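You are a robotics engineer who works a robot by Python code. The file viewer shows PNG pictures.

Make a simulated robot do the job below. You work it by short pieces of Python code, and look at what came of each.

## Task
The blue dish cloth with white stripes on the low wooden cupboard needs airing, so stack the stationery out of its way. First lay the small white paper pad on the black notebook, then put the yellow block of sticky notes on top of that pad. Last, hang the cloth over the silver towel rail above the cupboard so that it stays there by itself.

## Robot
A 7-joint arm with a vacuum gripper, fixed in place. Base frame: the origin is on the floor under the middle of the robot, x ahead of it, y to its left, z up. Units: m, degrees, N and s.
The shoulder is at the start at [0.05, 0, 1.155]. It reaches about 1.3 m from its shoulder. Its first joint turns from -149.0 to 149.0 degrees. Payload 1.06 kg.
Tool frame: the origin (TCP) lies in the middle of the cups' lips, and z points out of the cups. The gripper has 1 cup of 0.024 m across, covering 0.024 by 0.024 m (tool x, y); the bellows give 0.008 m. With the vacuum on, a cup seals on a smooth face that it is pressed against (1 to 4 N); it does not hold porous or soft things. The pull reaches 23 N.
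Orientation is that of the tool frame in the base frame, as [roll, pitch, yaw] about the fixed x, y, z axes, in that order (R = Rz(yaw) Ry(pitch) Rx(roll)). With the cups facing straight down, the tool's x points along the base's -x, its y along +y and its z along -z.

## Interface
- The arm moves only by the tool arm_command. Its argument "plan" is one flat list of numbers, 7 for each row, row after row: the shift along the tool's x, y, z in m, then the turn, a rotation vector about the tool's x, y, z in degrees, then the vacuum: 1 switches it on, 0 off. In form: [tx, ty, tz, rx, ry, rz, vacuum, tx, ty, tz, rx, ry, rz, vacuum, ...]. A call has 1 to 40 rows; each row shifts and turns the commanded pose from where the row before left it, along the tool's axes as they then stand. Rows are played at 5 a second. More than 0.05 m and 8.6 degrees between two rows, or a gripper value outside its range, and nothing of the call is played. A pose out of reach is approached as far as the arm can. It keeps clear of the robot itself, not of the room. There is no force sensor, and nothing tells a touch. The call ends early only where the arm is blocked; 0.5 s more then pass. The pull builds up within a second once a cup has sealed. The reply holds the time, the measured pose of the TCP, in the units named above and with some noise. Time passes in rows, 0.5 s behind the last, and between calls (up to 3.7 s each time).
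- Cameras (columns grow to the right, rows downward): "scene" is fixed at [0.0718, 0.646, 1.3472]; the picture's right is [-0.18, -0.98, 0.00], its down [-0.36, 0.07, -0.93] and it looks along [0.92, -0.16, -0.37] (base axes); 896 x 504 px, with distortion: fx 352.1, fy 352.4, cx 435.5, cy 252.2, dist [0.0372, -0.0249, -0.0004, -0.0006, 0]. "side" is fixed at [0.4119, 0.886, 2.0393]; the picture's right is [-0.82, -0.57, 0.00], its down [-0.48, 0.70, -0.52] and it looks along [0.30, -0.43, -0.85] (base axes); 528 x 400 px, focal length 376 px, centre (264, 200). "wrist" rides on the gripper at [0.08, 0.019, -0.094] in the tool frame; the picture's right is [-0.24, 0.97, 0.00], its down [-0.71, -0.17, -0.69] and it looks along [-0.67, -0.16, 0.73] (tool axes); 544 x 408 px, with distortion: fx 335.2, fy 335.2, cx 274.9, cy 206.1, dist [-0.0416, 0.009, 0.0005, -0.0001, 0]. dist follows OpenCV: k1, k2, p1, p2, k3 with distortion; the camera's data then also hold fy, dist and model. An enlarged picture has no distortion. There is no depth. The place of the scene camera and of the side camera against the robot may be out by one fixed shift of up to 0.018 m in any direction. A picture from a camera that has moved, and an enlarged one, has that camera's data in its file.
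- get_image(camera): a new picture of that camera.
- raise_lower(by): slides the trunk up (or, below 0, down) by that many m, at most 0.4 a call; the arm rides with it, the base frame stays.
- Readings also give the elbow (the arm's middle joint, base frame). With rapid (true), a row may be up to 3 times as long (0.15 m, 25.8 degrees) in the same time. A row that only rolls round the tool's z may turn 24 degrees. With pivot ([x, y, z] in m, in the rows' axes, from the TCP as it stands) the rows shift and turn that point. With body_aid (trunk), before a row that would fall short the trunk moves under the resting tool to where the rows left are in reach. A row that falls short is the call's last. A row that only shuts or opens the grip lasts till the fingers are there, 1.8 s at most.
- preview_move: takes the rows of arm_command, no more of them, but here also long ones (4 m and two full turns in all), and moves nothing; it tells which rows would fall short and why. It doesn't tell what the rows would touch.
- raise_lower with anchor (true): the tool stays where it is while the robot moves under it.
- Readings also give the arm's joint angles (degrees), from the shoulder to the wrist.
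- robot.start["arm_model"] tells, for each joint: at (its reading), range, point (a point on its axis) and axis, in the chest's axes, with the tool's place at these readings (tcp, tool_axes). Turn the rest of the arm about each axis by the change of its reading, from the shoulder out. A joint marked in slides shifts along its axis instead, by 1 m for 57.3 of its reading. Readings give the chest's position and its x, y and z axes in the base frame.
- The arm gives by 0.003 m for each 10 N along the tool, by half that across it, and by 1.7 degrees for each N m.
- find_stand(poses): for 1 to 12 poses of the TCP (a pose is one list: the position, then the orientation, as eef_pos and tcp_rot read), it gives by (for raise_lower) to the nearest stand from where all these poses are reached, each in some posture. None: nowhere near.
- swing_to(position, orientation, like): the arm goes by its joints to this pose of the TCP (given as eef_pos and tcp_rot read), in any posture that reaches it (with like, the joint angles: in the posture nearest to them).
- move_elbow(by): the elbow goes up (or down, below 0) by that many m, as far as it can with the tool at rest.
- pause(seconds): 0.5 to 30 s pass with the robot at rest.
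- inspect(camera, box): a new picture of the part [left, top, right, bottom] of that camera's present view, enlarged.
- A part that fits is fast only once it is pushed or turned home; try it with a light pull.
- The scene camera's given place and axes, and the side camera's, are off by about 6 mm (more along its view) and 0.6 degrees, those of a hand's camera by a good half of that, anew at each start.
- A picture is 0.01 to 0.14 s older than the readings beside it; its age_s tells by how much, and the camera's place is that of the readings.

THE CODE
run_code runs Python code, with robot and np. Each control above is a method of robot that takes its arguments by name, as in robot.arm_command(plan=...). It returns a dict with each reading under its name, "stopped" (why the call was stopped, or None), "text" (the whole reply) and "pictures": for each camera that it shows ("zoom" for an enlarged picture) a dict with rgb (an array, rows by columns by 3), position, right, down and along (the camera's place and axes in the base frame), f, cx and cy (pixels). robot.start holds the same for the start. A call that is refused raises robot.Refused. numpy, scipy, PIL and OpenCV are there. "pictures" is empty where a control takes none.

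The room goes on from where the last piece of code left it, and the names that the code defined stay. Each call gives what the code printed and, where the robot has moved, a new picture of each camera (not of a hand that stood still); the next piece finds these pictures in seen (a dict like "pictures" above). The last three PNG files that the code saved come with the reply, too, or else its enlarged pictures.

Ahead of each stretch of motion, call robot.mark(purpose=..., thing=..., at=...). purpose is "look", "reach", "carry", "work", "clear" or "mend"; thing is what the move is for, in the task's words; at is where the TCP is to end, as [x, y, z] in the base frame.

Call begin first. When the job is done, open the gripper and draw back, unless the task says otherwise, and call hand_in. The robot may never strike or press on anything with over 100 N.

Request:
begin()

```text
The code runs in /workdir/runs/start0.
t: 0.0
eef_pos: [0.8517, -0.3791, 1.1308]
tcp_rot: [179.9, 0.0, -180.0]
joint angles: [25.3, 100.8, 13.4, 10.9, 0.0, -100.8, -25.3]
elbow: [0.763, -0.336, 1.3045]
trunk travel left (down, up): [-0.65, 0.06]
chest position: [0.0002, -0.0007, 1.1557]
chest axes: [[1.0, 0.0, 0.0], [0.0, 1.0, 0.0], [0.0, 0.0, 1.0]]
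at 0 s; pictures: scene, wrist, side
```

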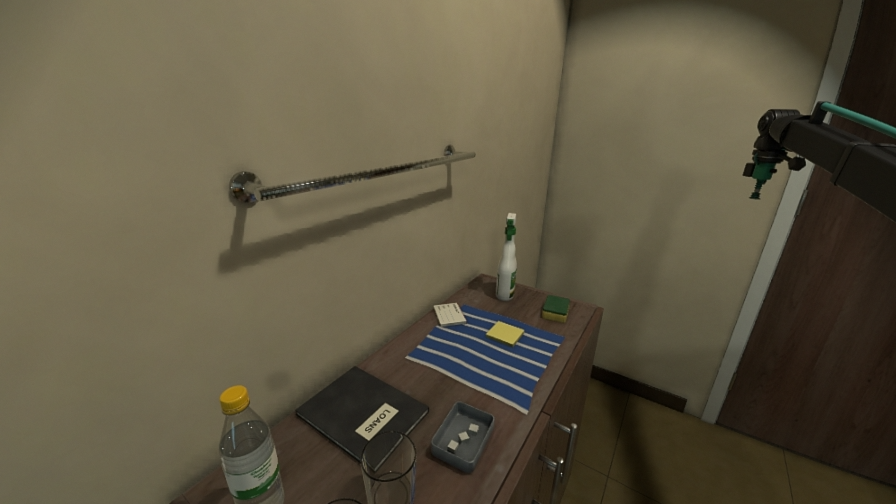

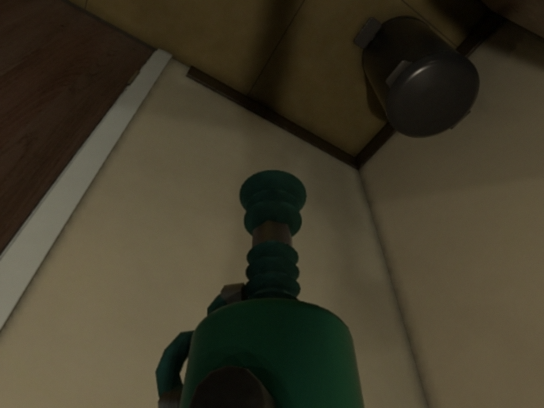

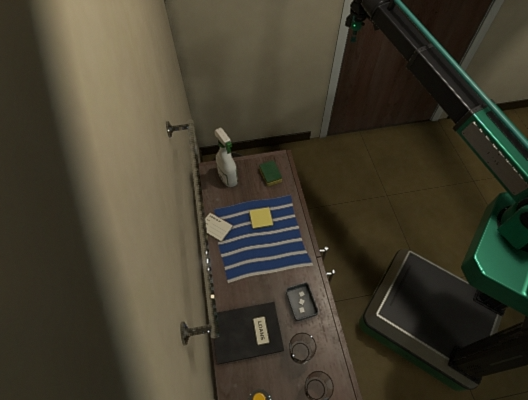

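```python
import pprint
s=robot.start
for k,v in s.items():
    if k!='pictures': print(k, v)
for k,p in s['pictures'].items():
    print(k,{a:b for a,b in p.items() if a!='rgb'})
z1=robot.inspect(camera='scene',box=[390,270,590,430])
z2=robot.inspect(camera='side',box=[180,170,330,300])
z3=robot.inspect(camera='scene',box=[210,120,500,280])
for z in (z1,z2,z3): print({a:b for a,b in z['pictures']['zoom'].items() if a!='rgb'}, z['pictures']['zoom']['rgb'].shape)
```

```text
stopped None
text t: 0.0
eef_pos: [0.8517, -0.3791, 1.1308]
tcp_rot: [179.9, 0.0, -180.0]
joint angles: [25.3, 100.8, 13.4, 10.9, 0.0, -100.8, -25.3]
elbow: [0.763, -0.336, 1.3045]
trunk travel left (down, up): [-0.65, 0.06]
chest position: [0.0002, -0.0007, 1.1557]
chest axes: [[1.0, 0.0, 0.0], [0.0, 1.0, 0.0], [0.0, 0.0, 1.0]]
t 0.0
eef_pos [0.8517, -0.3791, 1.1308]
tcp_rot [179.9, 0.0, -180.0]
joint angles [25.3, 100.8, 13.4, 10.9, 0.0, -100.8, -25.3]
elbow [0.763, -0.336, 1.3045]
trunk travel left (down, up) [-0.65, 0.06]
chest position [0.0002, -0.0007, 1.1557]
chest axes [[1.0, 0.0, 0.0], [0.0, 1.0, 0.0], [0.0, 0.0, 1.0]]
arm_model {'at': [25.28, 100.76, 13.36, 10.87, 0.0, -100.76, -25.28], 'range': [[-147.0, 147.0], [38.0, 138.0], [0.0, 18.0], [0.0, 18.0], [-164.0, 164.0], [-115.0, 115.0], [-172.0, 172.0]], 'point': [[0.05, 0.0, -0.1299], [0.05, 0.0, 0.0001], [0.577, -0.2489, 0.1108], [0.7633, -0.3369, 0.15], [0.7633, -0.3369, 0.15], [0.8521, -0.3788, 0.1686], [0.8521, -0.3788, 0.1036]], 'axis': [[0.0, 0.0, -1.0], [-0.4271, -0.9042, 0.0], [0.8883, -0.4196, 0.1867], [0.8883, -0.4196, 0.1867], [0.8883, -0.4196, 0.1867], [-0.4271, -0.9042, 0.0], [0.0, 0.0, -1.0]], 'slides': [False, False, True, True, False, False, False], 'tcp': [0.8521, -0.3789, -0.0244], 'tool_axes': [[-1.0, 0.0001, 0.0], [0.0001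, 1.0, 0.0], [0.0, 0.0, -1.0]]}
scene {'position': array([0.0718, 0.646 , 1.3472]), 'right': array([-0.1774, -0.9841,  0.    ]), 'down': array([-0.3625,  0.0653, -0.9297]), 'along': array([ 0.915 , -0.1649, -0.3683]), 'f': 352.1, 'cx': 435.5, 'cy': 252.2, 'fy': 352.4, 'dist': array([ 0.0372, -0.0249, -0.0004, -0.0006,  0.    ]), 'model': 'radial', 'age_s': 0.098}
wrist {'position': array([ 0.7718, -0.3602,  1.2249]), 'right': array([ 2.349e-01,  9.720e-01, -6.000e-04]), 'down': array([ 0.708 , -0.1707,  0.6852]), 'along': array([ 0.666 , -0.1614, -0.7283]), 'f': 335.2, 'cx': 274.9, 'cy': 206.1, 'fy': 335.2, 'dist': array([-0.0416,  0.009 ,  0.0005, -0.0001,  0.    ]), 'model': 'radial', 'age_s': 0.104}
side {'position': array([0.4119, 0.886 , 2.0393]), 'right': array([-0.825 , -0.5651,  0.    ]), 'down': array([-0.4819,  0.7035, -0.5224]), 'along': array([ 0.2952, -0.431 , -0.8527]), 'f': 376.0, 'cx': 264.0, 'cy': 200.0, 'age_s': 0.092}
{'position': array([0.0718, 0.646 , 1.3472]), 'right': array([-0.1774, -0.9841,  0.    ]), 'down': array([-0.3625,  0.0653, -0.9297]), 'along': array([ 0.915 , -0.1649, -0.3683]), 'f': 1121.9, 'cx': 275.6, 'cy': -56.5, 'age_s': 0.098} (506, 896, 3)
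{'position': array([0.4119, 0.886 , 2.0393]), 'right': array([-0.825 , -0.5651,  0.    ]), 'down': array([-0.4819,  0.7035, -0.5224]), 'along': array([ 0.2952, -0.431 , -0.8527]), 'f': 1156.9, 'cx': 291.7, 'cy': 92.3, 'age_s': 0.092} (400, 528, 3)
{'position': array([0.0718, 0.646 , 1.3472]), 'right': array([-0.1774, -0.9841,  0.    ]), 'down': array([-0.3625,  0.0653, -0.9297]), 'along': array([ 0.915 , -0.1649, -0.3683]), 'f': 1098.0, 'cx': 694.9, 'cy': 414.2, 'age_s': 0.098} (506, 896, 3)
at 0 s; pictures: 002_zoom.png, 003_zoom.png, 004_zoom.png
```

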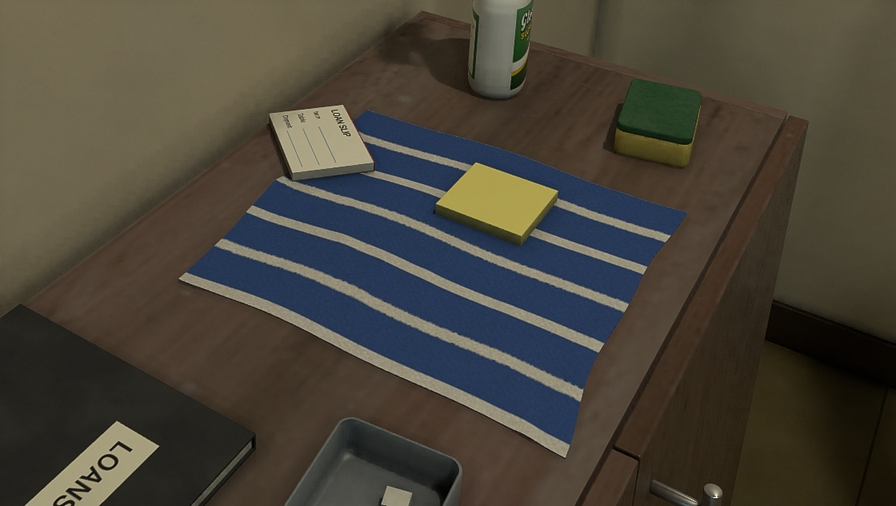

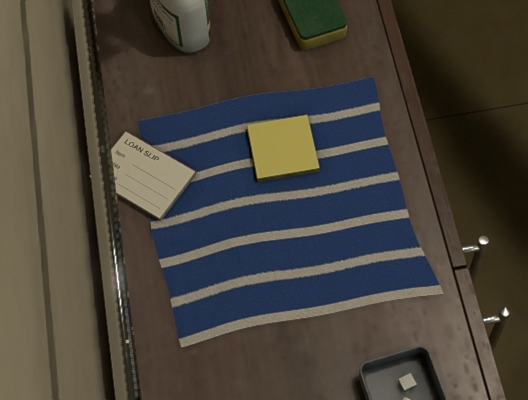

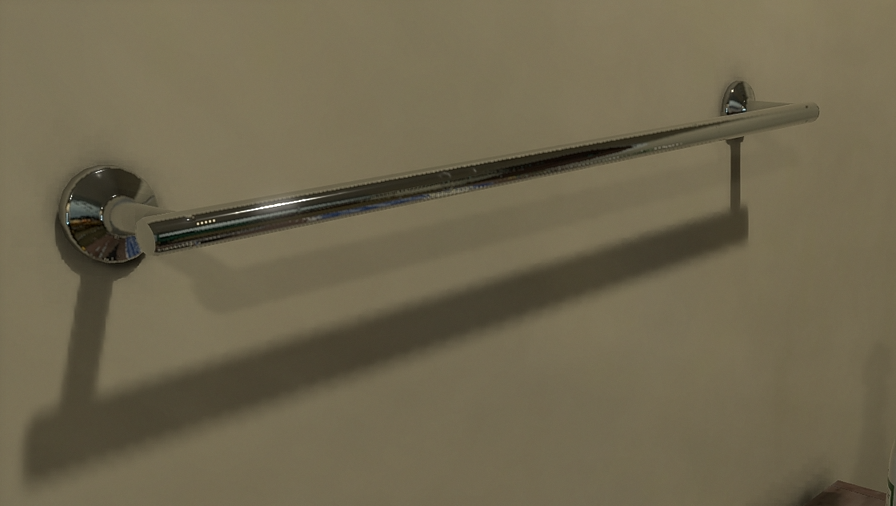

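```python
from PIL import Image
import cv2
from scipy.spatial.transform import Rotation as Rot
def zoom(cam,box,name=None,scale=1):
    z=robot.inspect(camera=cam,box=box)['pictures']['zoom']
    if name:
        im=Image.fromarray(z['rgb'])
        if scale!=1: im=im.resize((int(im.width*scale),int(im.height*scale)),Image.BICUBIC)
        im.save(name)
    return z
def ray(c,u,v):
    if 'dist' in c and c['dist'] is not None:
        K=np.array([[c['f'],0,c['cx']],[0,c.get('fy',c['f']),c['cy']],[0,0,1]])
        x,y=cv2.undistortPoints(np.array([[[u,v]]],float),K,np.array(c['dist']))[0,0]
    else:
        x=(u-c['cx'])/c['f']; y=(v-c['cy'])/c['f']
    d=np.array(c['along'])+x*np.array(c['right'])+y*np.array(c['down'])
    return np.array(c['position']),d/np.linalg.norm(d)
def tri(*obs):
    A=np.zeros((3,3));b=np.zeros(3);rs=[ray(*o) for o in obs]
    for p,d in rs:
        M=np.eye(3)-np.outer(d,d);A+=M;b+=M@p
    X=np.linalg.solve(A,b)
    return X,[float(np.linalg.norm(np.cross(X-p,d))) for p,d in rs]
def onz(c,u,v,z):
    p,d=ray(c,u,v);return p+d*(z-p[2])/d[2]
def proj(c,X):
    X=np.array(X,float)-c['position'];z=X@c['along'];x=X@c['right']/z;y=X@c['down']/z
    if 'dist' in c and c['dist'] is not None:
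        k1,k2,p1,p2,k3=c['dist'];r=x*x+y*y;f=1+k1*r+k2*r*r+k3*r**3
        x,y=x*f+2*p1*x*y+p2*(r+2*x*x),y*f+p1*(r+2*y*y)+2*p2*x*y
    return np.array([c['f']*x+c['cx'],c.get('fy',c['f'])*y+c['cy']])
np.set_printoptions(precision=4,suppress=True)
Z1=z1['pictures']['zoom'];Z2=z2['pictures']['zoom'];Z3=z3['pictures']['zoom']
for n,a,b in [('cl1',(179,279),(181,347)),('cl2',(566,457),(443,293)),('cl3',(686,213),(373,78)),('cl4',(368,111),(139,121)),
  ('y1',(436,205),(256,178)),('y2',(522,236),(319,170)),('y3',(558,190),(309,115)),('y4',(476,163),(248,123)),
  ('p1',(291,173),(160,217)),('p2',(374,163),(196,171)),('p3',(344,105),(125,131))]:
    print(n,*tri((Z1,*a),(Z2,*b)))
A=zoom('scene',[280,350,460,480],'a.png')
B=zoom('side',[180,280,330,400],'b.png',2)
C=zoom('side',[140,105,260,205],'c.png',2)
```

```text
cl1 [0.7533 0.5997 0.8098] [0.004152525134697308, 0.004152525134697017]
cl2 [0.5469 0.3848 0.8103] [0.002200658293853332, 0.0022006582938533625]
cl3 [0.7651 0.1861 0.8091] [0.0026558080130005815, 0.002655808013000469]
cl4 [0.9703 0.3992 0.8075] [0.004175041187015021, 0.004175041187015035]
y1 [0.8036 0.3855 0.8145] [0.0035657011056190093, 0.003565701105618708]
y2 [0.7463 0.3358 0.8191] [0.004051730685021538, 0.0040517306850216]
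y3 [0.7978 0.2825 0.8209] [0.0022518846685905436, 0.0022518846685906065]
y4 [0.8544 0.3321 0.8166] [0.002043713985491247, 0.002043713985491154]
p1 [0.8654 0.4923 0.8177] [0.002691150432891405, 0.002691150432891394]
p2 [0.8667 0.4202 0.8184] [0.003147200263904869, 0.003147200263904849]
p3 [0.9723 0.4225 0.8151] [0.004494112917490525, 0.004494112917490858]
at 0 s; pictures: a.png, b.png, c.png
```

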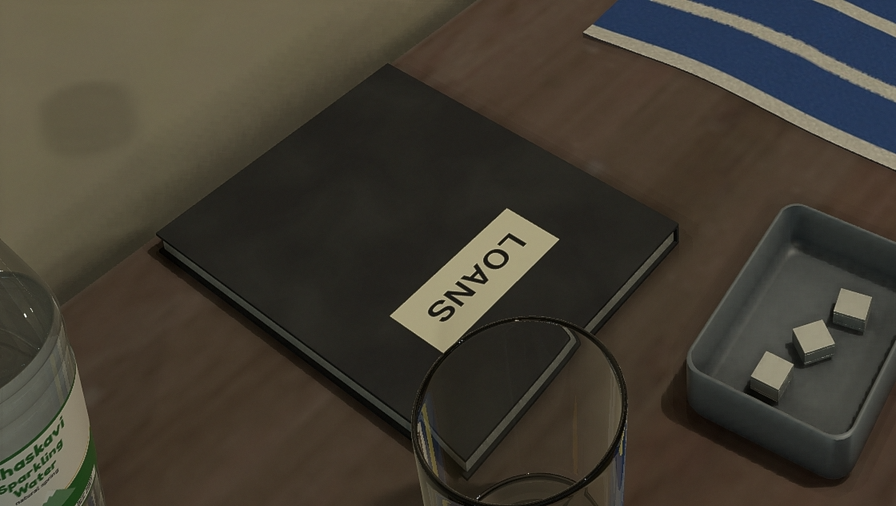

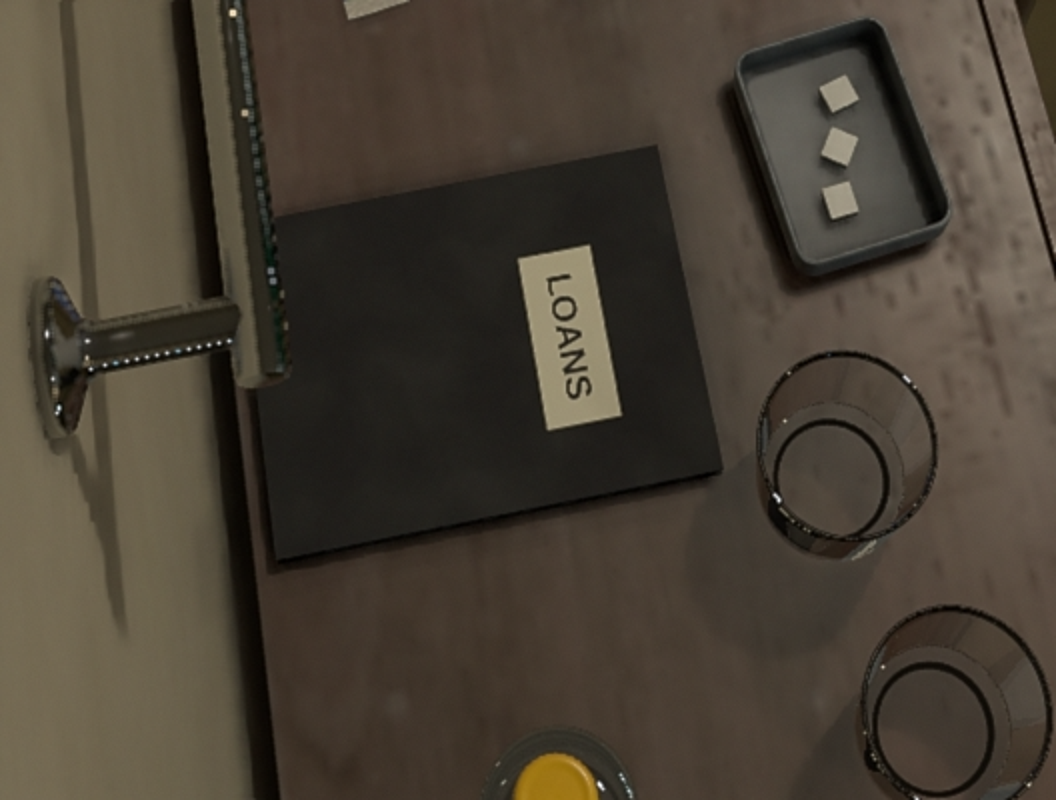

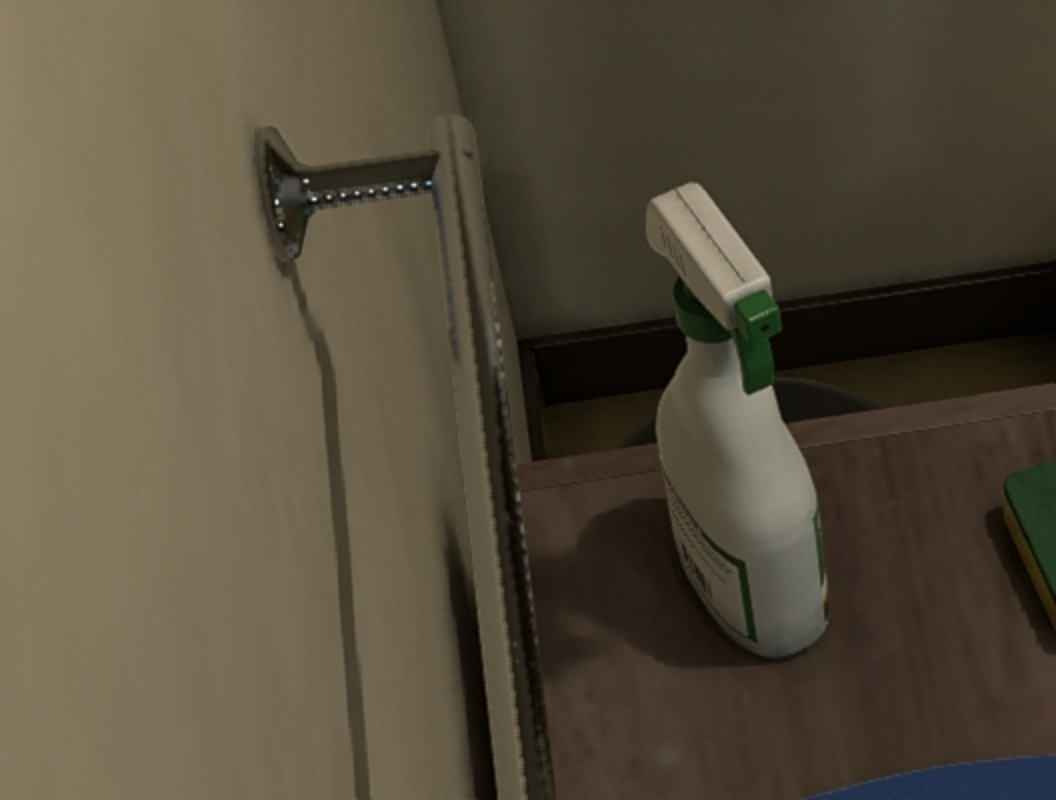

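```python
for n,a,b in [('n1',(679,225),(657,146)),('n2',(466,460),(722,469)),('n3',(157,235),(277,558)),('lab1',(507,208),(518,257)),('lab2',(560,239),(590,245)),('lab3',(390,316),(547,430))]:
    print(n,*tri((A,*a),(B,b[0]/2,b[1]/2)))
print('n4',onz(A,388,64,0.82))
print('rail near',*tri((Z3,146,236),(B,262/2,378/2)))
print('rail far',*tri((Z3,815,111),(C,451/2,122/2)))
print('mount near',*tri((Z3,102,213),(B,50/2,357/2)))
print('mount far',*tri((Z3,736,98),(C,272/2,192/2)))
S=robot.start['pictures']['scene'];D=robot.start['pictures']['side']
print('front far',onz(Z1,808,120,0.807),onz(D,290,150,0.807))
print('front mid',onz(Z1,637,457,0.807),onz(Z2,467,266,0.807))
print('back far',onz(Z1,421,11,0.807))
print('bottle',tri((S,511,214),(D,219,130)),onz(Z1,498,85,0.807))
print('water',tri((S,234,394),(B,555/2,785/2)))
print('glass',tri((A,520,412),(B,847/2,446/2)))
G=zoom('scene',[700,90,860,220],'a.png')
H=zoom('side',[320,0,400,60],'b.png',2)
```

```text
n1 [0.5863 0.5687 0.8207] [0.0036266088355396712, 0.003626608835539767]
n2 [0.4804 0.6747 0.8193] [0.0046756582029872365, 0.004675658202987282]
n3 [0.6259 0.8201 0.8191] [0.004609464562130847, 0.00460946456213099]
lab1 [0.6119 0.6509 0.8208] [0.0035742791309130097, 0.003574279130912801]
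lab2 [0.5865 0.6268 0.8219] [0.003726367904903832, 0.003726367904903919]
lab3 [0.556  0.7068 0.8211] [0.00434131860633165, 0.004341318606331695]
n4 [0.7346 0.709  0.82  ]
rail near [0.5875 0.804  1.2407] [0.004294508713125634, 0.0042945087131256365]
rail far [1.0146 0.375  1.2399] [0.004374215757421806, 0.00437421575742224]
mount near [0.6444 0.8374 1.2414] [0.0028275110037661345, 0.0028275110037659793]
mount far [1.0379 0.4406 1.2494] [0.005245314384337314, 0.005245314384337083]
front far [ 0.8841 -0.0066  0.807 ] [ 0.8874 -0.0008  0.807 ]
front mid [0.5427 0.3384 0.807 ] [0.5414 0.3421 0.807 ]
back far [1.1799 0.2786 0.807 ]
bottle (array([1.0359, 0.2456, 1.0647]), [0.0022850717290047603, 0.0022850717290048396]) [0.9998 0.2547 0.807 ]
water (array([0.4609, 0.8351, 1.0164]), [0.0025966502891331938, 0.002596650289132919])
glass (array([0.4362, 0.6506, 0.8965]), [0.0035095364260417606, 0.0035095364260418283])
at 0 s; pictures: a.png, b.png
```

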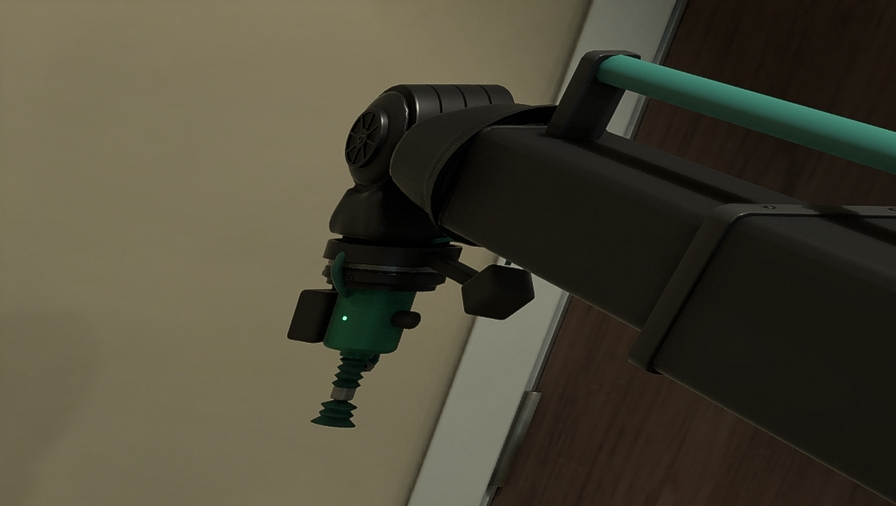

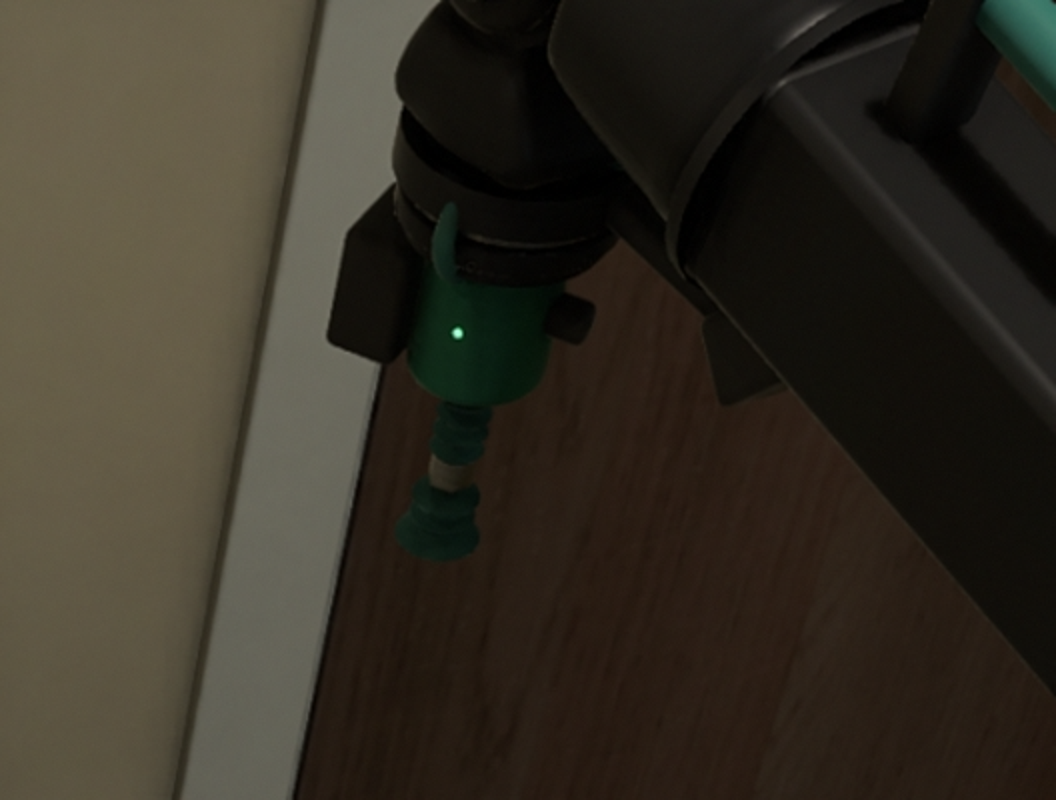

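```python
print(tri((G,333,423),(H,437/2,537/2)), robot.start['eef_pos'])
P0=np.array(robot.start['eef_pos'])
print(proj(G,P0),proj(H,P0)*2)
e_w=np.array([1,1,0])/2**.5; e_a=np.array([1,-1,0])/2**.5
def cf(p): p=np.array(p);return np.array([p@e_w,p@e_a,p[2]])
for n,p in dict(cl1=[0.7533,0.5997,0.8098],cl2=[0.5469,0.3848,0.8103],cl3=[0.7651,0.1861,0.8091],cl4=[0.9703,0.3992,0.8075],railn=[0.5875,0.804,1.2407],railf=[1.0146,0.375,1.24],mn=[0.6444,0.8374,1.24],mf=[1.0379,0.4406,1.25],ff=[0.885,-0.004,0.807],fm=[0.542,0.34,.807],bf=[1.18,0.2786,.807],bottle=[1.0,0.2547,.807],glass=[0.4362,0.6506,0.8965],water=[0.4609,0.8351,1.0164],sh=[0.05,0,1.155]).items(): print(n,cf(p))
```

```text
(array([ 0.8497, -0.3633,  1.1277]), [0.0024973474875652065, 0.0024973474875653536]) [0.8517, -0.3791, 1.1308]
[345.484  418.4751] [466.1048 492.3421]
cl1 [0.9567 0.1086 0.8098]
cl2 [0.6588 0.1146 0.8103]
cl3 [0.6726 0.4094 0.8091]
cl4 [0.9684 0.4038 0.8075]
railn [ 0.9839 -0.1531  1.2407]
railf [0.9826 0.4523 1.24  ]
mn [ 1.0478 -0.1365  1.24  ]
mf [1.0455 0.4224 1.25  ]
ff [0.623  0.6286 0.807 ]
fm [0.6237 0.1428 0.807 ]
bf [1.0314 0.6374 0.807 ]
bottle [0.8872 0.527  0.807 ]
glass [ 0.7685 -0.1516  0.8965]
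water [ 0.9164 -0.2646  1.0164]
sh [0.0354 0.0354 1.155 ]
at 0 s; pictures: none, as the robot has not moved
```

```python
from scipy.spatial.transform import Slerp
from scipy.interpolate import PchipInterpolator
R0=np.diag([-1.,1,-1])
def Rdown(psi): return Rot.from_euler('z',psi,degrees=True).as_matrix()@R0
def pose_of(r): return np.array(r['eef_pos'],float),Rot.from_euler('xyz',r['tcp_rot'],degrees=True).as_matrix()
cur=[np.array(robot.start['eef_pos']),Rdown(0)]
def path(wps,vmax=0.045,amax=0.015,rmax=7.5,start=None,vend=None):
    p0,Ra=start if start is not None else cur
    P=[p0]+[np.array(w[0],float) for w in wps];Rs=[Ra]+[w[1] for w in wps]
    d=[max(np.linalg.norm(P[i+1]-P[i]),np.degrees(Rot.from_matrix(Rs[i].T@Rs[i+1]).magnitude())/rmax*vmax,1e-6) for i in range(len(wps))]
    t=np.r_[0,np.cumsum(d)]
    f=PchipInterpolator(t,np.array(P)) if len(P)>2 else (lambda s:P[0]+np.outer(s/t[-1],P[1]-P[0]))
    sl=Slerp(t,Rot.from_matrix(np.array(Rs)))
    tt=np.linspace(0,t[-1],600);pp=f(tt);rr=sl(tt)
    ds=np.maximum(np.linalg.norm(np.diff(pp,axis=0),axis=1),np.degrees((rr[:-1].inv()*rr[1:]).magnitude())/rmax*vmax)
    ss=np.r_[0,np.cumsum(ds)];L=ss[-1]
    n=1
    while True:
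        v=np.array([min(vmax,amax*(i+1),(vend or amax)+amax*(n-1-i)) for i in range(n)])
        if v.sum()>=L:break
        n+=1
    sq=np.cumsum(v)/v.sum()*L
    tq=np.clip(np.interp(sq,ss,tt),0,t[-1])
    return list(zip(f(tq),sl(tq).as_matrix()))
def rows(poses,vac,start=None):
    p,R=start if start is not None else cur;out=[]
    for i,(q,Q) in enumerate(poses):
        out+=list(R.T@(q-p))+list(Rot.from_matrix(R.T@Q).as_rotvec(degrees=True))+[vac[i] if hasattr(vac,'__len__') else vac]
        p,R=q,Q
    return [float(x) for x in out]
last=None
def play(poses,vac,**k):
    global last
    r=robot.arm_command(plan=rows(poses,vac),**k);last=r
    p,R=pose_of(r)
    err=p-poses[-1][0];ae=np.degrees(Rot.from_matrix(R.T@poses[-1][1]).magnitude())
    print('n',len(poses),'stopped',r['stopped'],'pos',p,'err',err,'ang',round(ae,2),'joints',r['joint angles'],'chest',r['chest position'])
    if r['stopped'] or np.linalg.norm(err)>0.01: cur[:]=[p,R]; print(r['text'])
    else: cur[:]=[poses[-1][0].copy(),poses[-1][1].copy()]
    return r
# wrist size
W0=np.array([0.8521,-0.3788,1.3243]);ax=np.array([0.4271,0.9042,0]);fw=np.array([0.9042,-0.4271,0])
off=np.array([333,423])-proj(G,P0)
im=G['rgb'].copy()
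for s_ in (-0.06,-0.04,0,0.04,0.06):
    for th in np.linspace(0,2*np.pi,40):
        q=proj(G,W0+ax*s_+0.03*(np.cos(th)*fw+np.sin(th)*np.array([0,0,1])))+off
        cv2.circle(im,(int(q[0]),int(q[1])),1,(255,0,0) if s_ else (0,255,0),-1)
for zz,rad in ((0,0.012),(0.045,0.022),(0.09,0.035),(0.11,0.04)):
    for th in np.linspace(0,2*np.pi,40):
        q=proj(G,P0+[rad*np.cos(th),rad*np.sin(th),zz])+off
        cv2.circle(im,(int(q[0]),int(q[1])),1,(255,255,0),-1)
Image.fromarray(im[50:450,250:600]).resize((875,1000)).save('a.png')
pl=path([([0.82,0.20,1.02],Rdown(8)),([0.84,0.40,0.93],Rdown(10))])
print(len(pl),robot.preview_move(plan=rows(pl,0))['text'])
```

```text
21 every row is in reach
at 0 s; pictures: scene, wrist, side, a.png
```

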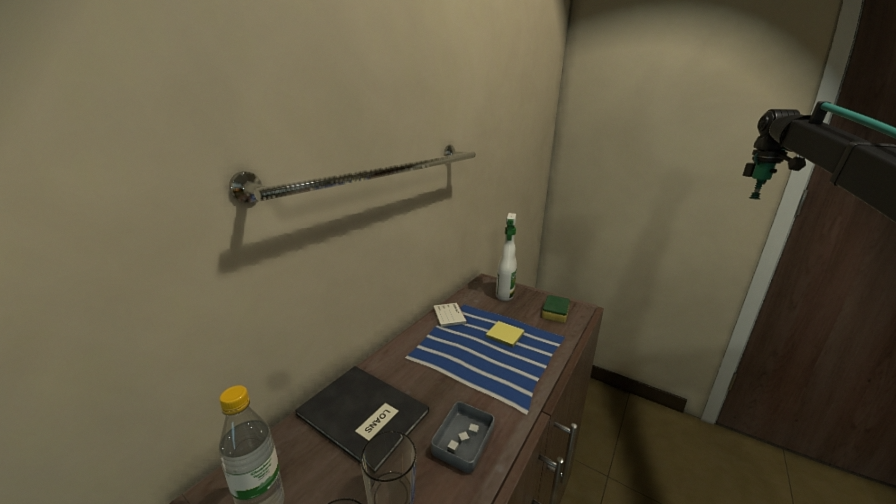

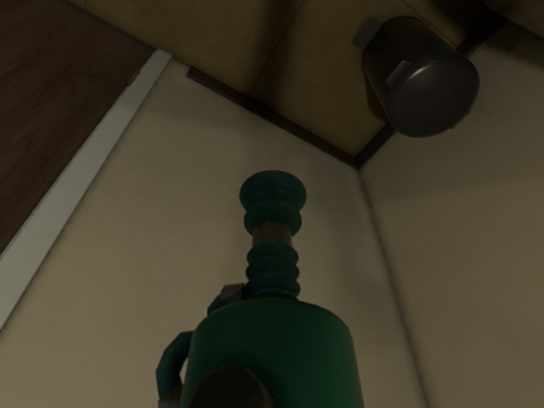

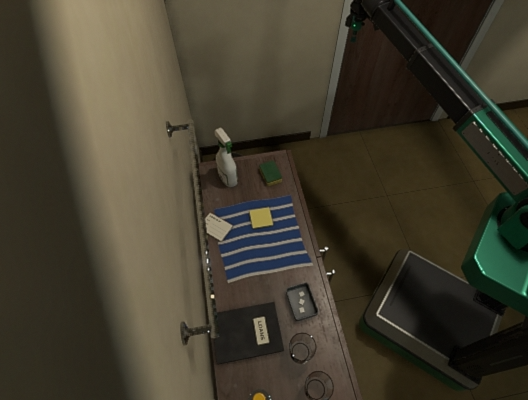

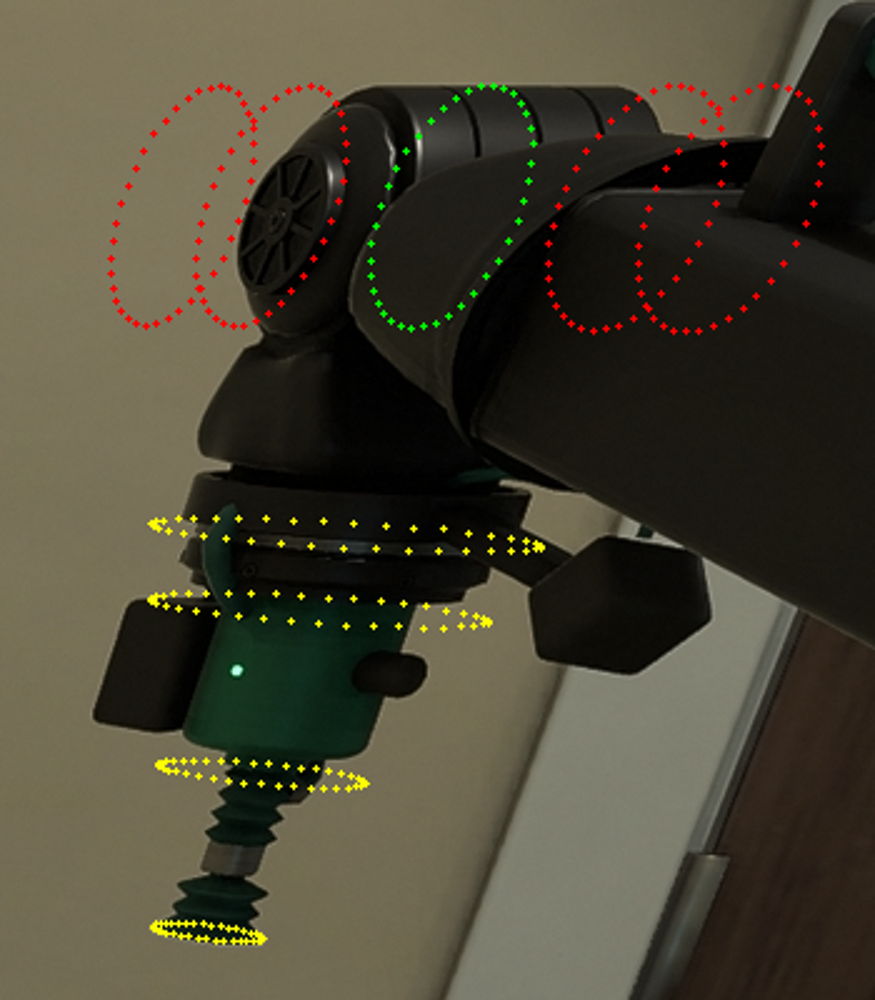

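```python
robot.mark(purpose='reach',thing='small white paper pad',at=[0.912,0.447,0.817])
pl=path([([0.82,0.20,1.02],Rdown(8)),([0.85,0.41,0.92],Rdown(10))])
r=play(pl,0)
W1=robot.get_image(camera='wrist')['pictures']['wrist']
Image.fromarray(W1['rgb']).resize((1088,816),Image.BICUBIC).save('a.png')
G1=zoom('scene',[410,240,560,350],'b.png')
H1=zoom('side',[190,160,310,260],'c.png',2)
```

```text
n 21 stopped None pos [0.8487 0.4116 0.92  ] err [-0.0013  0.0016  0.    ] ang 0.28 joints [-27.2, 87.3, 13.0, 11.1, -0.1, -87.4, 17.4] chest [0.0001, -0.0005, 1.1557]
at 5 s; pictures: scene, wrist, side, a.png, b.png, c.png
```

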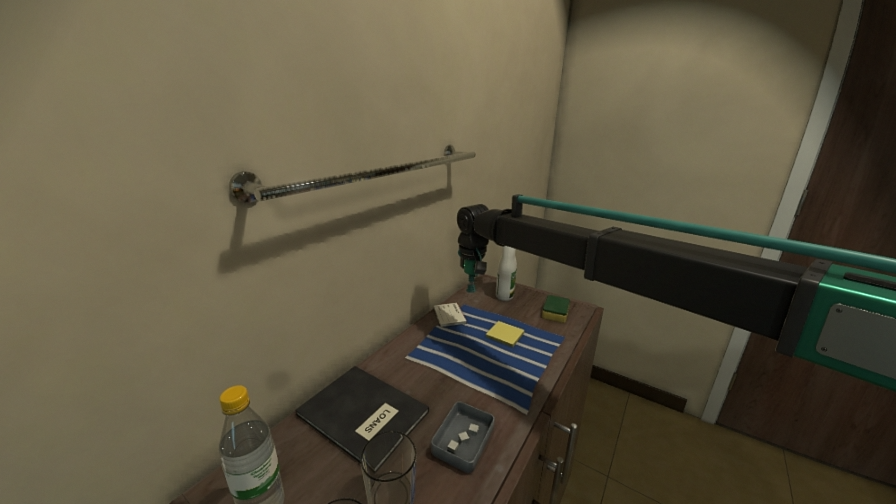

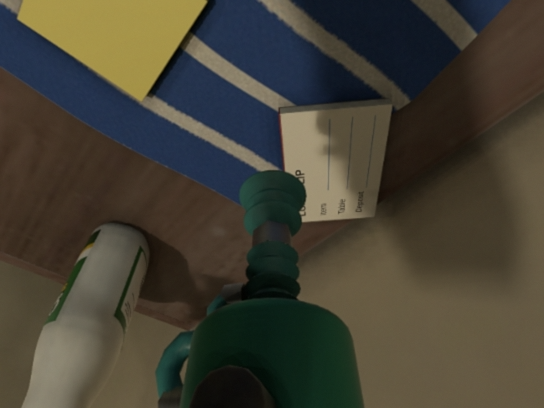

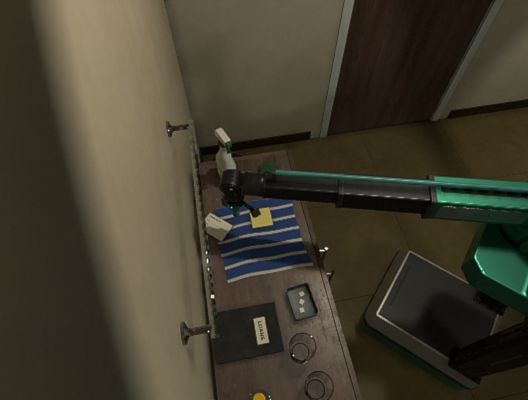

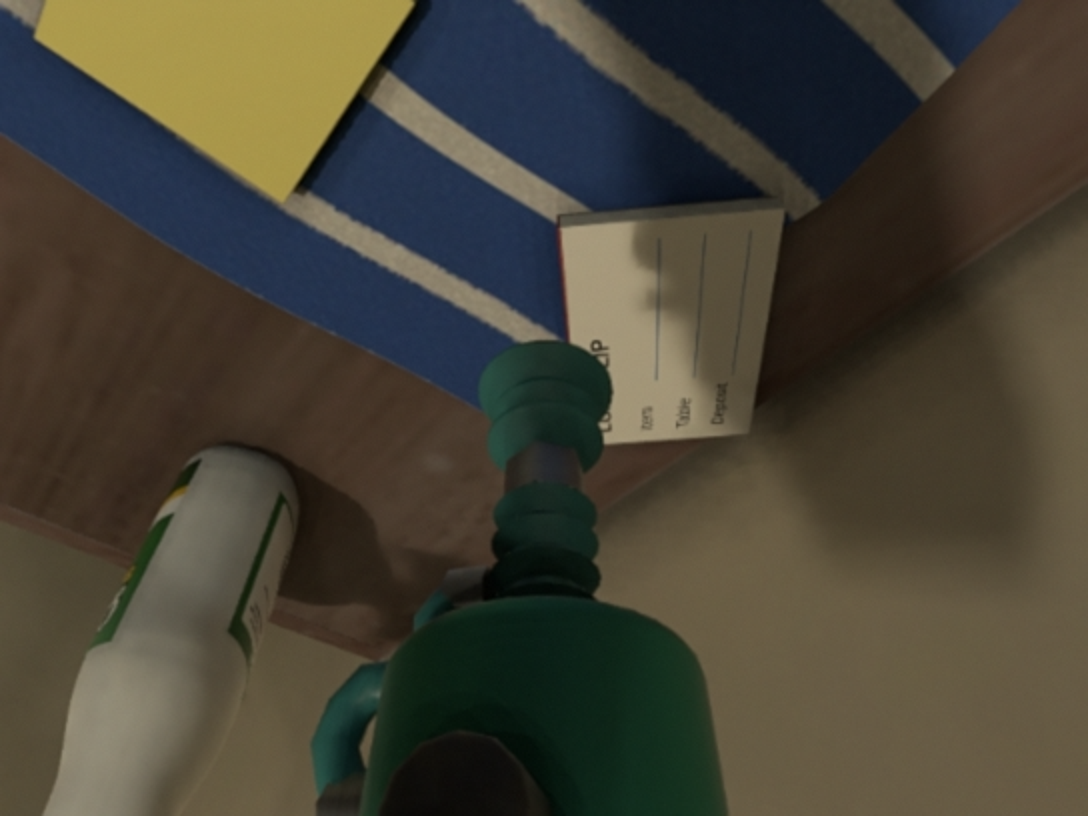

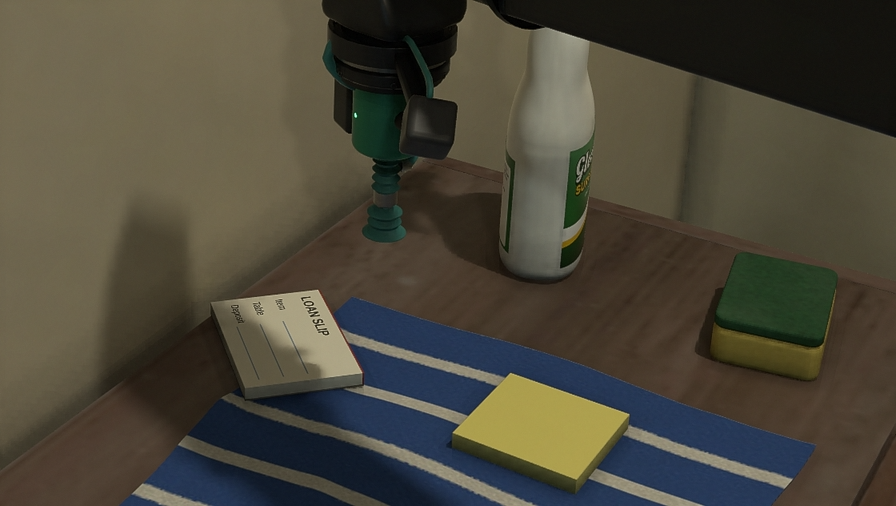

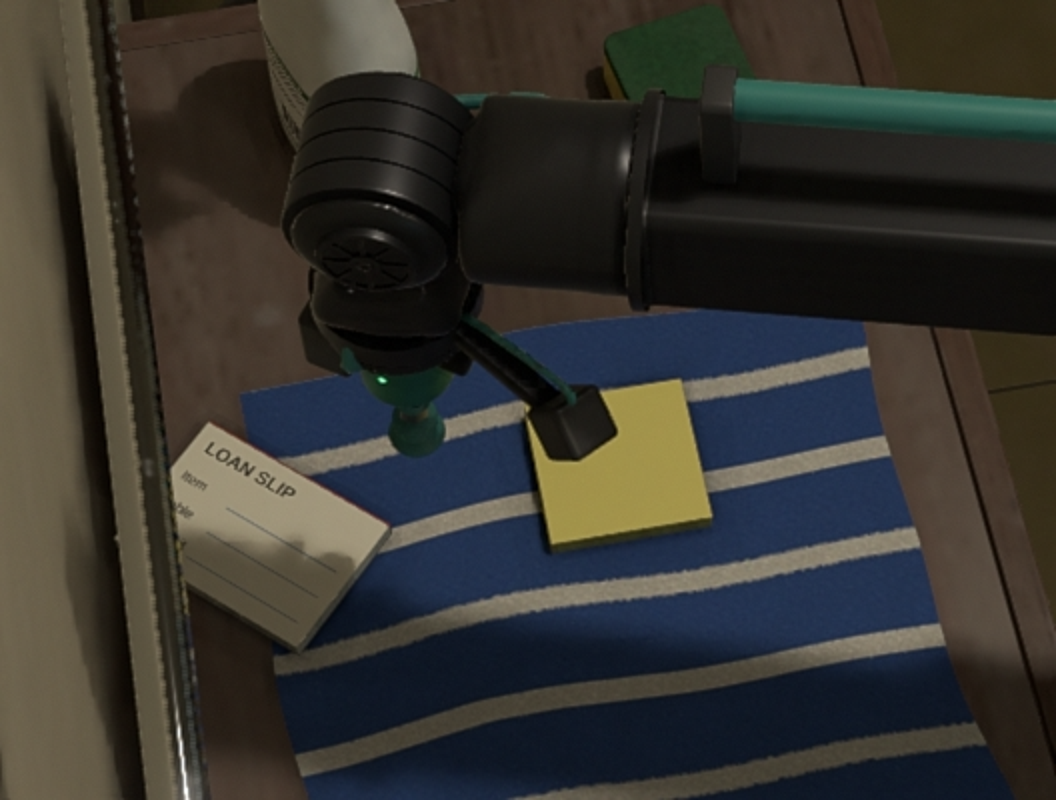

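```python
P1,R1=pose_of(last)
print('cup tri',tri((G1,384,233),(H1,416/2,431/2)),P1)
print('cup wrist proj',proj(W1,P1), proj(G1,P1),proj(H1,P1)*2)
def corr(c,X,u,v):
    # rotate camera so that X lands on (u,v)
    p,d=ray(c,u,v);t=(X-p)/np.linalg.norm(X-p)
    a=np.cross(d,t);Rm=Rot.from_rotvec(a).as_matrix()
    c=dict(c)
    for k in('right','down','along'):c[k]=Rm@c[k]
    return c,Rm
G1c,RS=corr(G1,P1,384,233);H1c,RD=corr(H1,P1,416/2,431/2)
pts={'p1':((243,389),(298,646),(785,208)),'p2':((362,373),(389,524),(561,226)),'p3':((317,290),(209,422),None),'p4':((211,302),None,(749,432)),
'y4':((512,374),None,(283,201)),'y3':((630,414),(681,379),(34,38)),'y2':((576,480),(711,518),None),'y1':((453,433),(550,543),None)}
for n,(a,b,c) in pts.items():
    o=[(G1c,*a)]
    if b:o.append((H1c,b[0]/2,b[1]/2))
    if b: print(n,'fixed',*tri(*o))
    if c:
        o.append((W1,c[0]/2,c[1]/2));print(n,'all',*tri(*o), 'wrist on z .82',onz(W1,c[0]/2,c[1]/2,0.82))
```

```text
cup tri (array([0.8462, 0.4173, 0.9221]), [0.0033877905402616266, 0.003387790540261795]) [0.8487 0.4116 0.92  ]
cup wrist proj [272.528  190.4094] [386.8089 235.5352] [424.4697 414.5678]
p1 fixed [0.8671 0.487  0.8152] [0.0006933562800538142, 0.0006933562800538351]
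p1 all [0.8694 0.4863 0.8138] [0.0009657746969764543, 0.001763756619751582, 0.0018741358718535944] wrist on z .82 [0.8683 0.4842 0.82  ]
p2 fixed [0.8703 0.4144 0.8156] [0.0005418738147679676, 0.0005418738147677196]
p2 all [0.8714 0.4142 0.8152] [0.0006309584131722791, 0.0009931398749514263, 0.0010781020955679575] wrist on z .82 [0.8701 0.4144 0.82  ]
p3 fixed [0.9731 0.4177 0.8139] [8.418913326512099e-05, 8.418913326522003e-05]
p4 all [0.9737 0.4882 0.8125] [0.0006133062680927386, 0.000613306268092744] wrist on z .82 [0.9668 0.486  0.82  ]
y4 all [0.8594 0.3252 0.8114] [1.643142573715069e-05, 1.6431425737283432e-05] wrist on z .82 [0.8555 0.3292 0.82  ]
y3 fixed [0.8032 0.2743 0.8148] [0.0007475305240536537, 0.0007475305240538121]
y3 all [0.8049 0.2733 0.8134] [0.0008319995784974711, 0.0013919777604190359, 0.0011075200206152435] wrist on z .82 [0.8048 0.2776 0.82  ]
y2 fixed [0.7503 0.3281 0.8149] [0.0006364750841634638, 0.0006364750841635918]
y1 fixed [0.8042 0.3797 0.8141] [0.00019911968674210696, 0.00019911968674227043]
at 5 s; pictures: none, as the robot has not moved
```

```python
robot.mark(purpose='reach',thing='small white paper pad',at=[0.918,0.449,0.810])
pl=path([([0.910,0.445,0.865],Rdown(10)),([0.918,0.449,0.832],Rdown(10)),([0.918,0.449,0.810],Rdown(10))],vmax=0.035,amax=0.012,vend=0.004)
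pl+= [pl[-1]]*2
vac=[0]*(len(pl)-3)+[1]*3
r=play(pl,vac)
G2=zoom('scene',[410,260,510,340],'b.png')
```

```text
n 9 stopped None pos [0.9178 0.4489 0.8083] err [-0.0002 -0.0001 -0.0017] ang 0.3 joints [-27.4, 81.1, 15.6, 13.7, -0.1, -81.3, 17.6] chest [0.0, -0.0007, 1.1558]
at 7 s; pictures: scene, wrist, side, b.png
```

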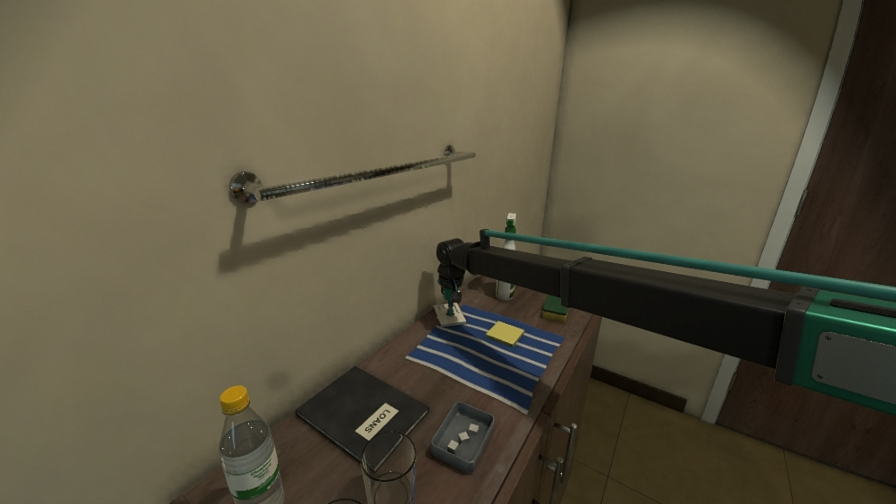

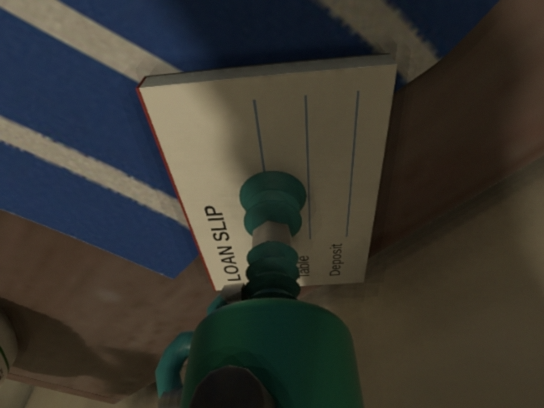

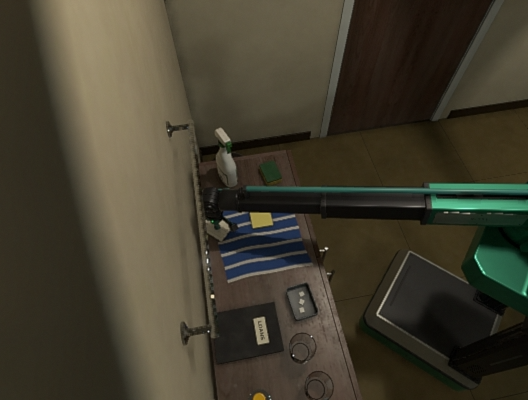

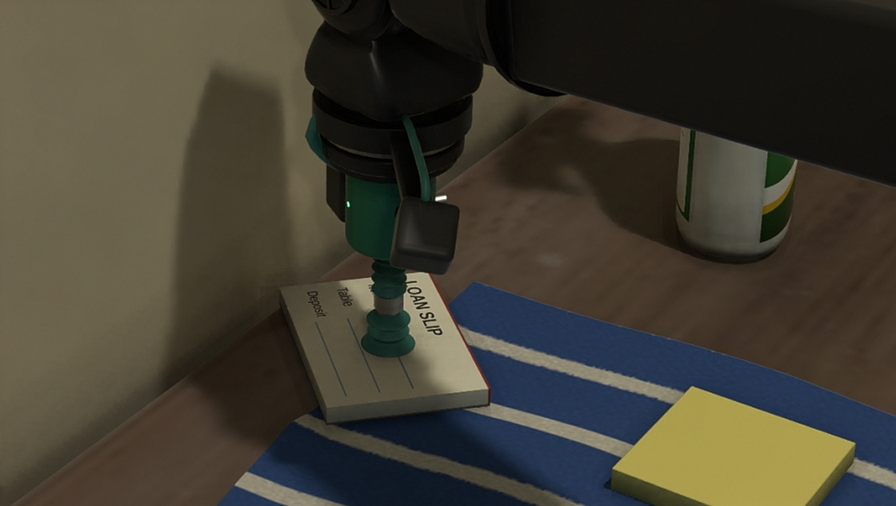

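```python
def cS(c):
    c=dict(c)
    for k in('right','down','along'):c[k]=RS@c[k]
    return c
def cD(c):
    c=dict(c)
    for k in('right','down','along'):c[k]=RD@c[k]
    return c
NB={}
for n,a,b in [('n1',(679,225),(657,146)),('n2',(466,460),(722,469)),('n3',(157,235),(277,558)),('lab1',(507,208),(518,257)),('lab3',(390,316),(547,430))]:
    NB[n]=tri((cS(A),*a),(cD(B),b[0]/2,b[1]/2));print(n,NB[n])
print((NB['n1'][0]+NB['n3'][0])/2)
W2=seen['wrist']
robot.mark(purpose='carry',thing='small white paper pad',at=[0.610,0.690,0.826])
pl=path([([0.915,0.447,0.835],Rdown(10)),([0.885,0.452,0.865],Rdown(13))],vmax=0.03,amax=0.01)
r=play(pl,1)
G3=zoom('scene',[400,240,530,350],'b.png')
```

```text
n1 (array([0.5873, 0.5641, 0.8192]), [0.00014252870502707348, 0.00014252870502708928])
n2 (array([0.4806, 0.6707, 0.8191]), [0.0012813740647694787, 0.001281374064769628])
n3 (array([0.626 , 0.8158, 0.8189]), [0.0012714850481620917, 0.0012714850481619299])
lab1 (array([0.6126, 0.6465, 0.8199]), [0.0001191233165108395, 0.00011912331651078577])
lab3 (array([0.5564, 0.7026, 0.8207]), [0.0009457086803780886, 0.0009457086803779976])
[0.6067 0.6899 0.8191]
n 5 stopped None pos [0.8859 0.4514 0.8653] err [ 0.0009 -0.0006  0.0003] ang 0.14 joints [-28.4, 84.2, 14.5, 12.7, -0.1, -84.2, 15.5] chest [0.0002, -0.0006, 1.1557]
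at 8 s; pictures: scene, wrist, side, b.png
```

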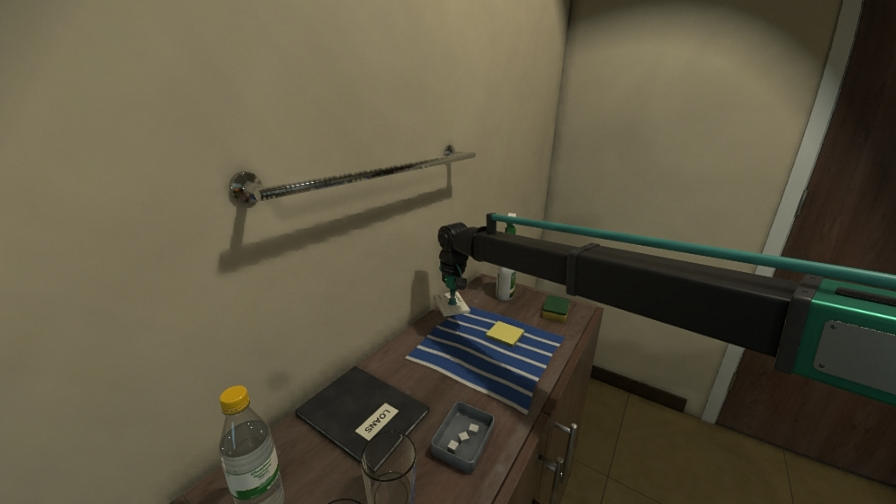

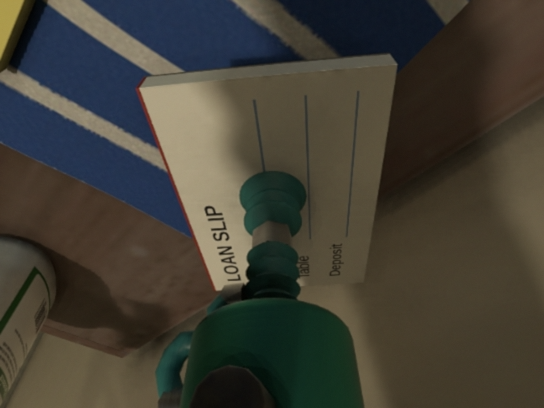

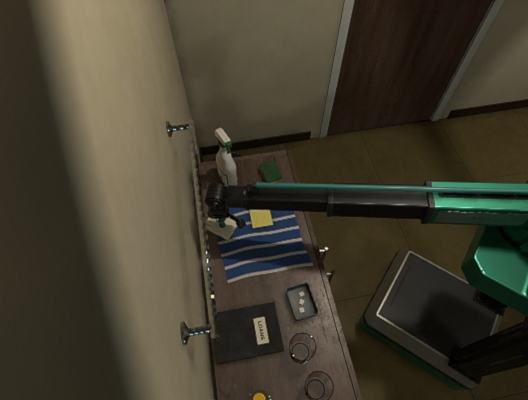

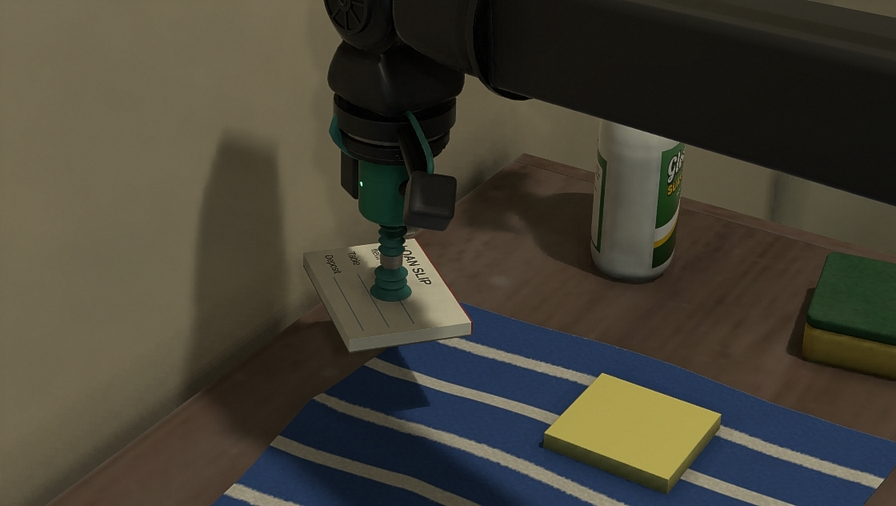

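```python
P3,R3=pose_of(last);W3=seen['wrist']
for n,(a,b) in {'p1t':((349,339),(397,66)),'p1b':((351,351),(390,54)),'p2t':((471,321),(139,88)),'p2b':((471,333),(148,75)),'p4t':((303,254),(365,281))}.items():
    X,e=tri((cS(G3),*a),(W3,*b));print(n,X-P3,e)
robot.mark(purpose='carry',thing='small white paper pad',at=[0.605,0.687,0.826])
pl=path([([0.75,0.56,0.885],Rdown(33)),([0.625,0.672,0.868],Rdown(52)),([0.605,0.687,0.848],Rdown(54))],vmax=0.04,amax=0.012)
r=play(pl,1)
G4=zoom('scene',[280,320,460,480],'b.png')
W4=seen['wrist'] if 'pictures' not in r or 'wrist' not in r['pictures'] else r['pictures']['wrist']
```

```text
p1t [-0.0476  0.0344  0.0009] [0.00046802067804013357, 0.0004680206780400661]
p1b [-0.0487  0.0337 -0.0061] [0.0008072861148065669, 0.0008072861148066381]
p2t [-0.0422 -0.0381  0.0015] [0.00044074339127894995, 0.00044074339127897526]
p2b [-0.0429 -0.0379 -0.0061] [6.0640284110694764e-05, 6.064028411061818e-05]
p4t [0.0535 0.0425 0.0019] [0.0011252955922445825, 0.0011252955922447924]
n 12 stopped None pos [0.6035 0.6876 0.8482] err [-0.0015  0.0006  0.0002] ang 0.37 joints [-51.1, 82.6, 12.6, 10.9, 0.1, -82.5, -2.7] chest [0.0002, -0.0007, 1.1557]
at 11 s; pictures: scene, wrist, side, b.png
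```

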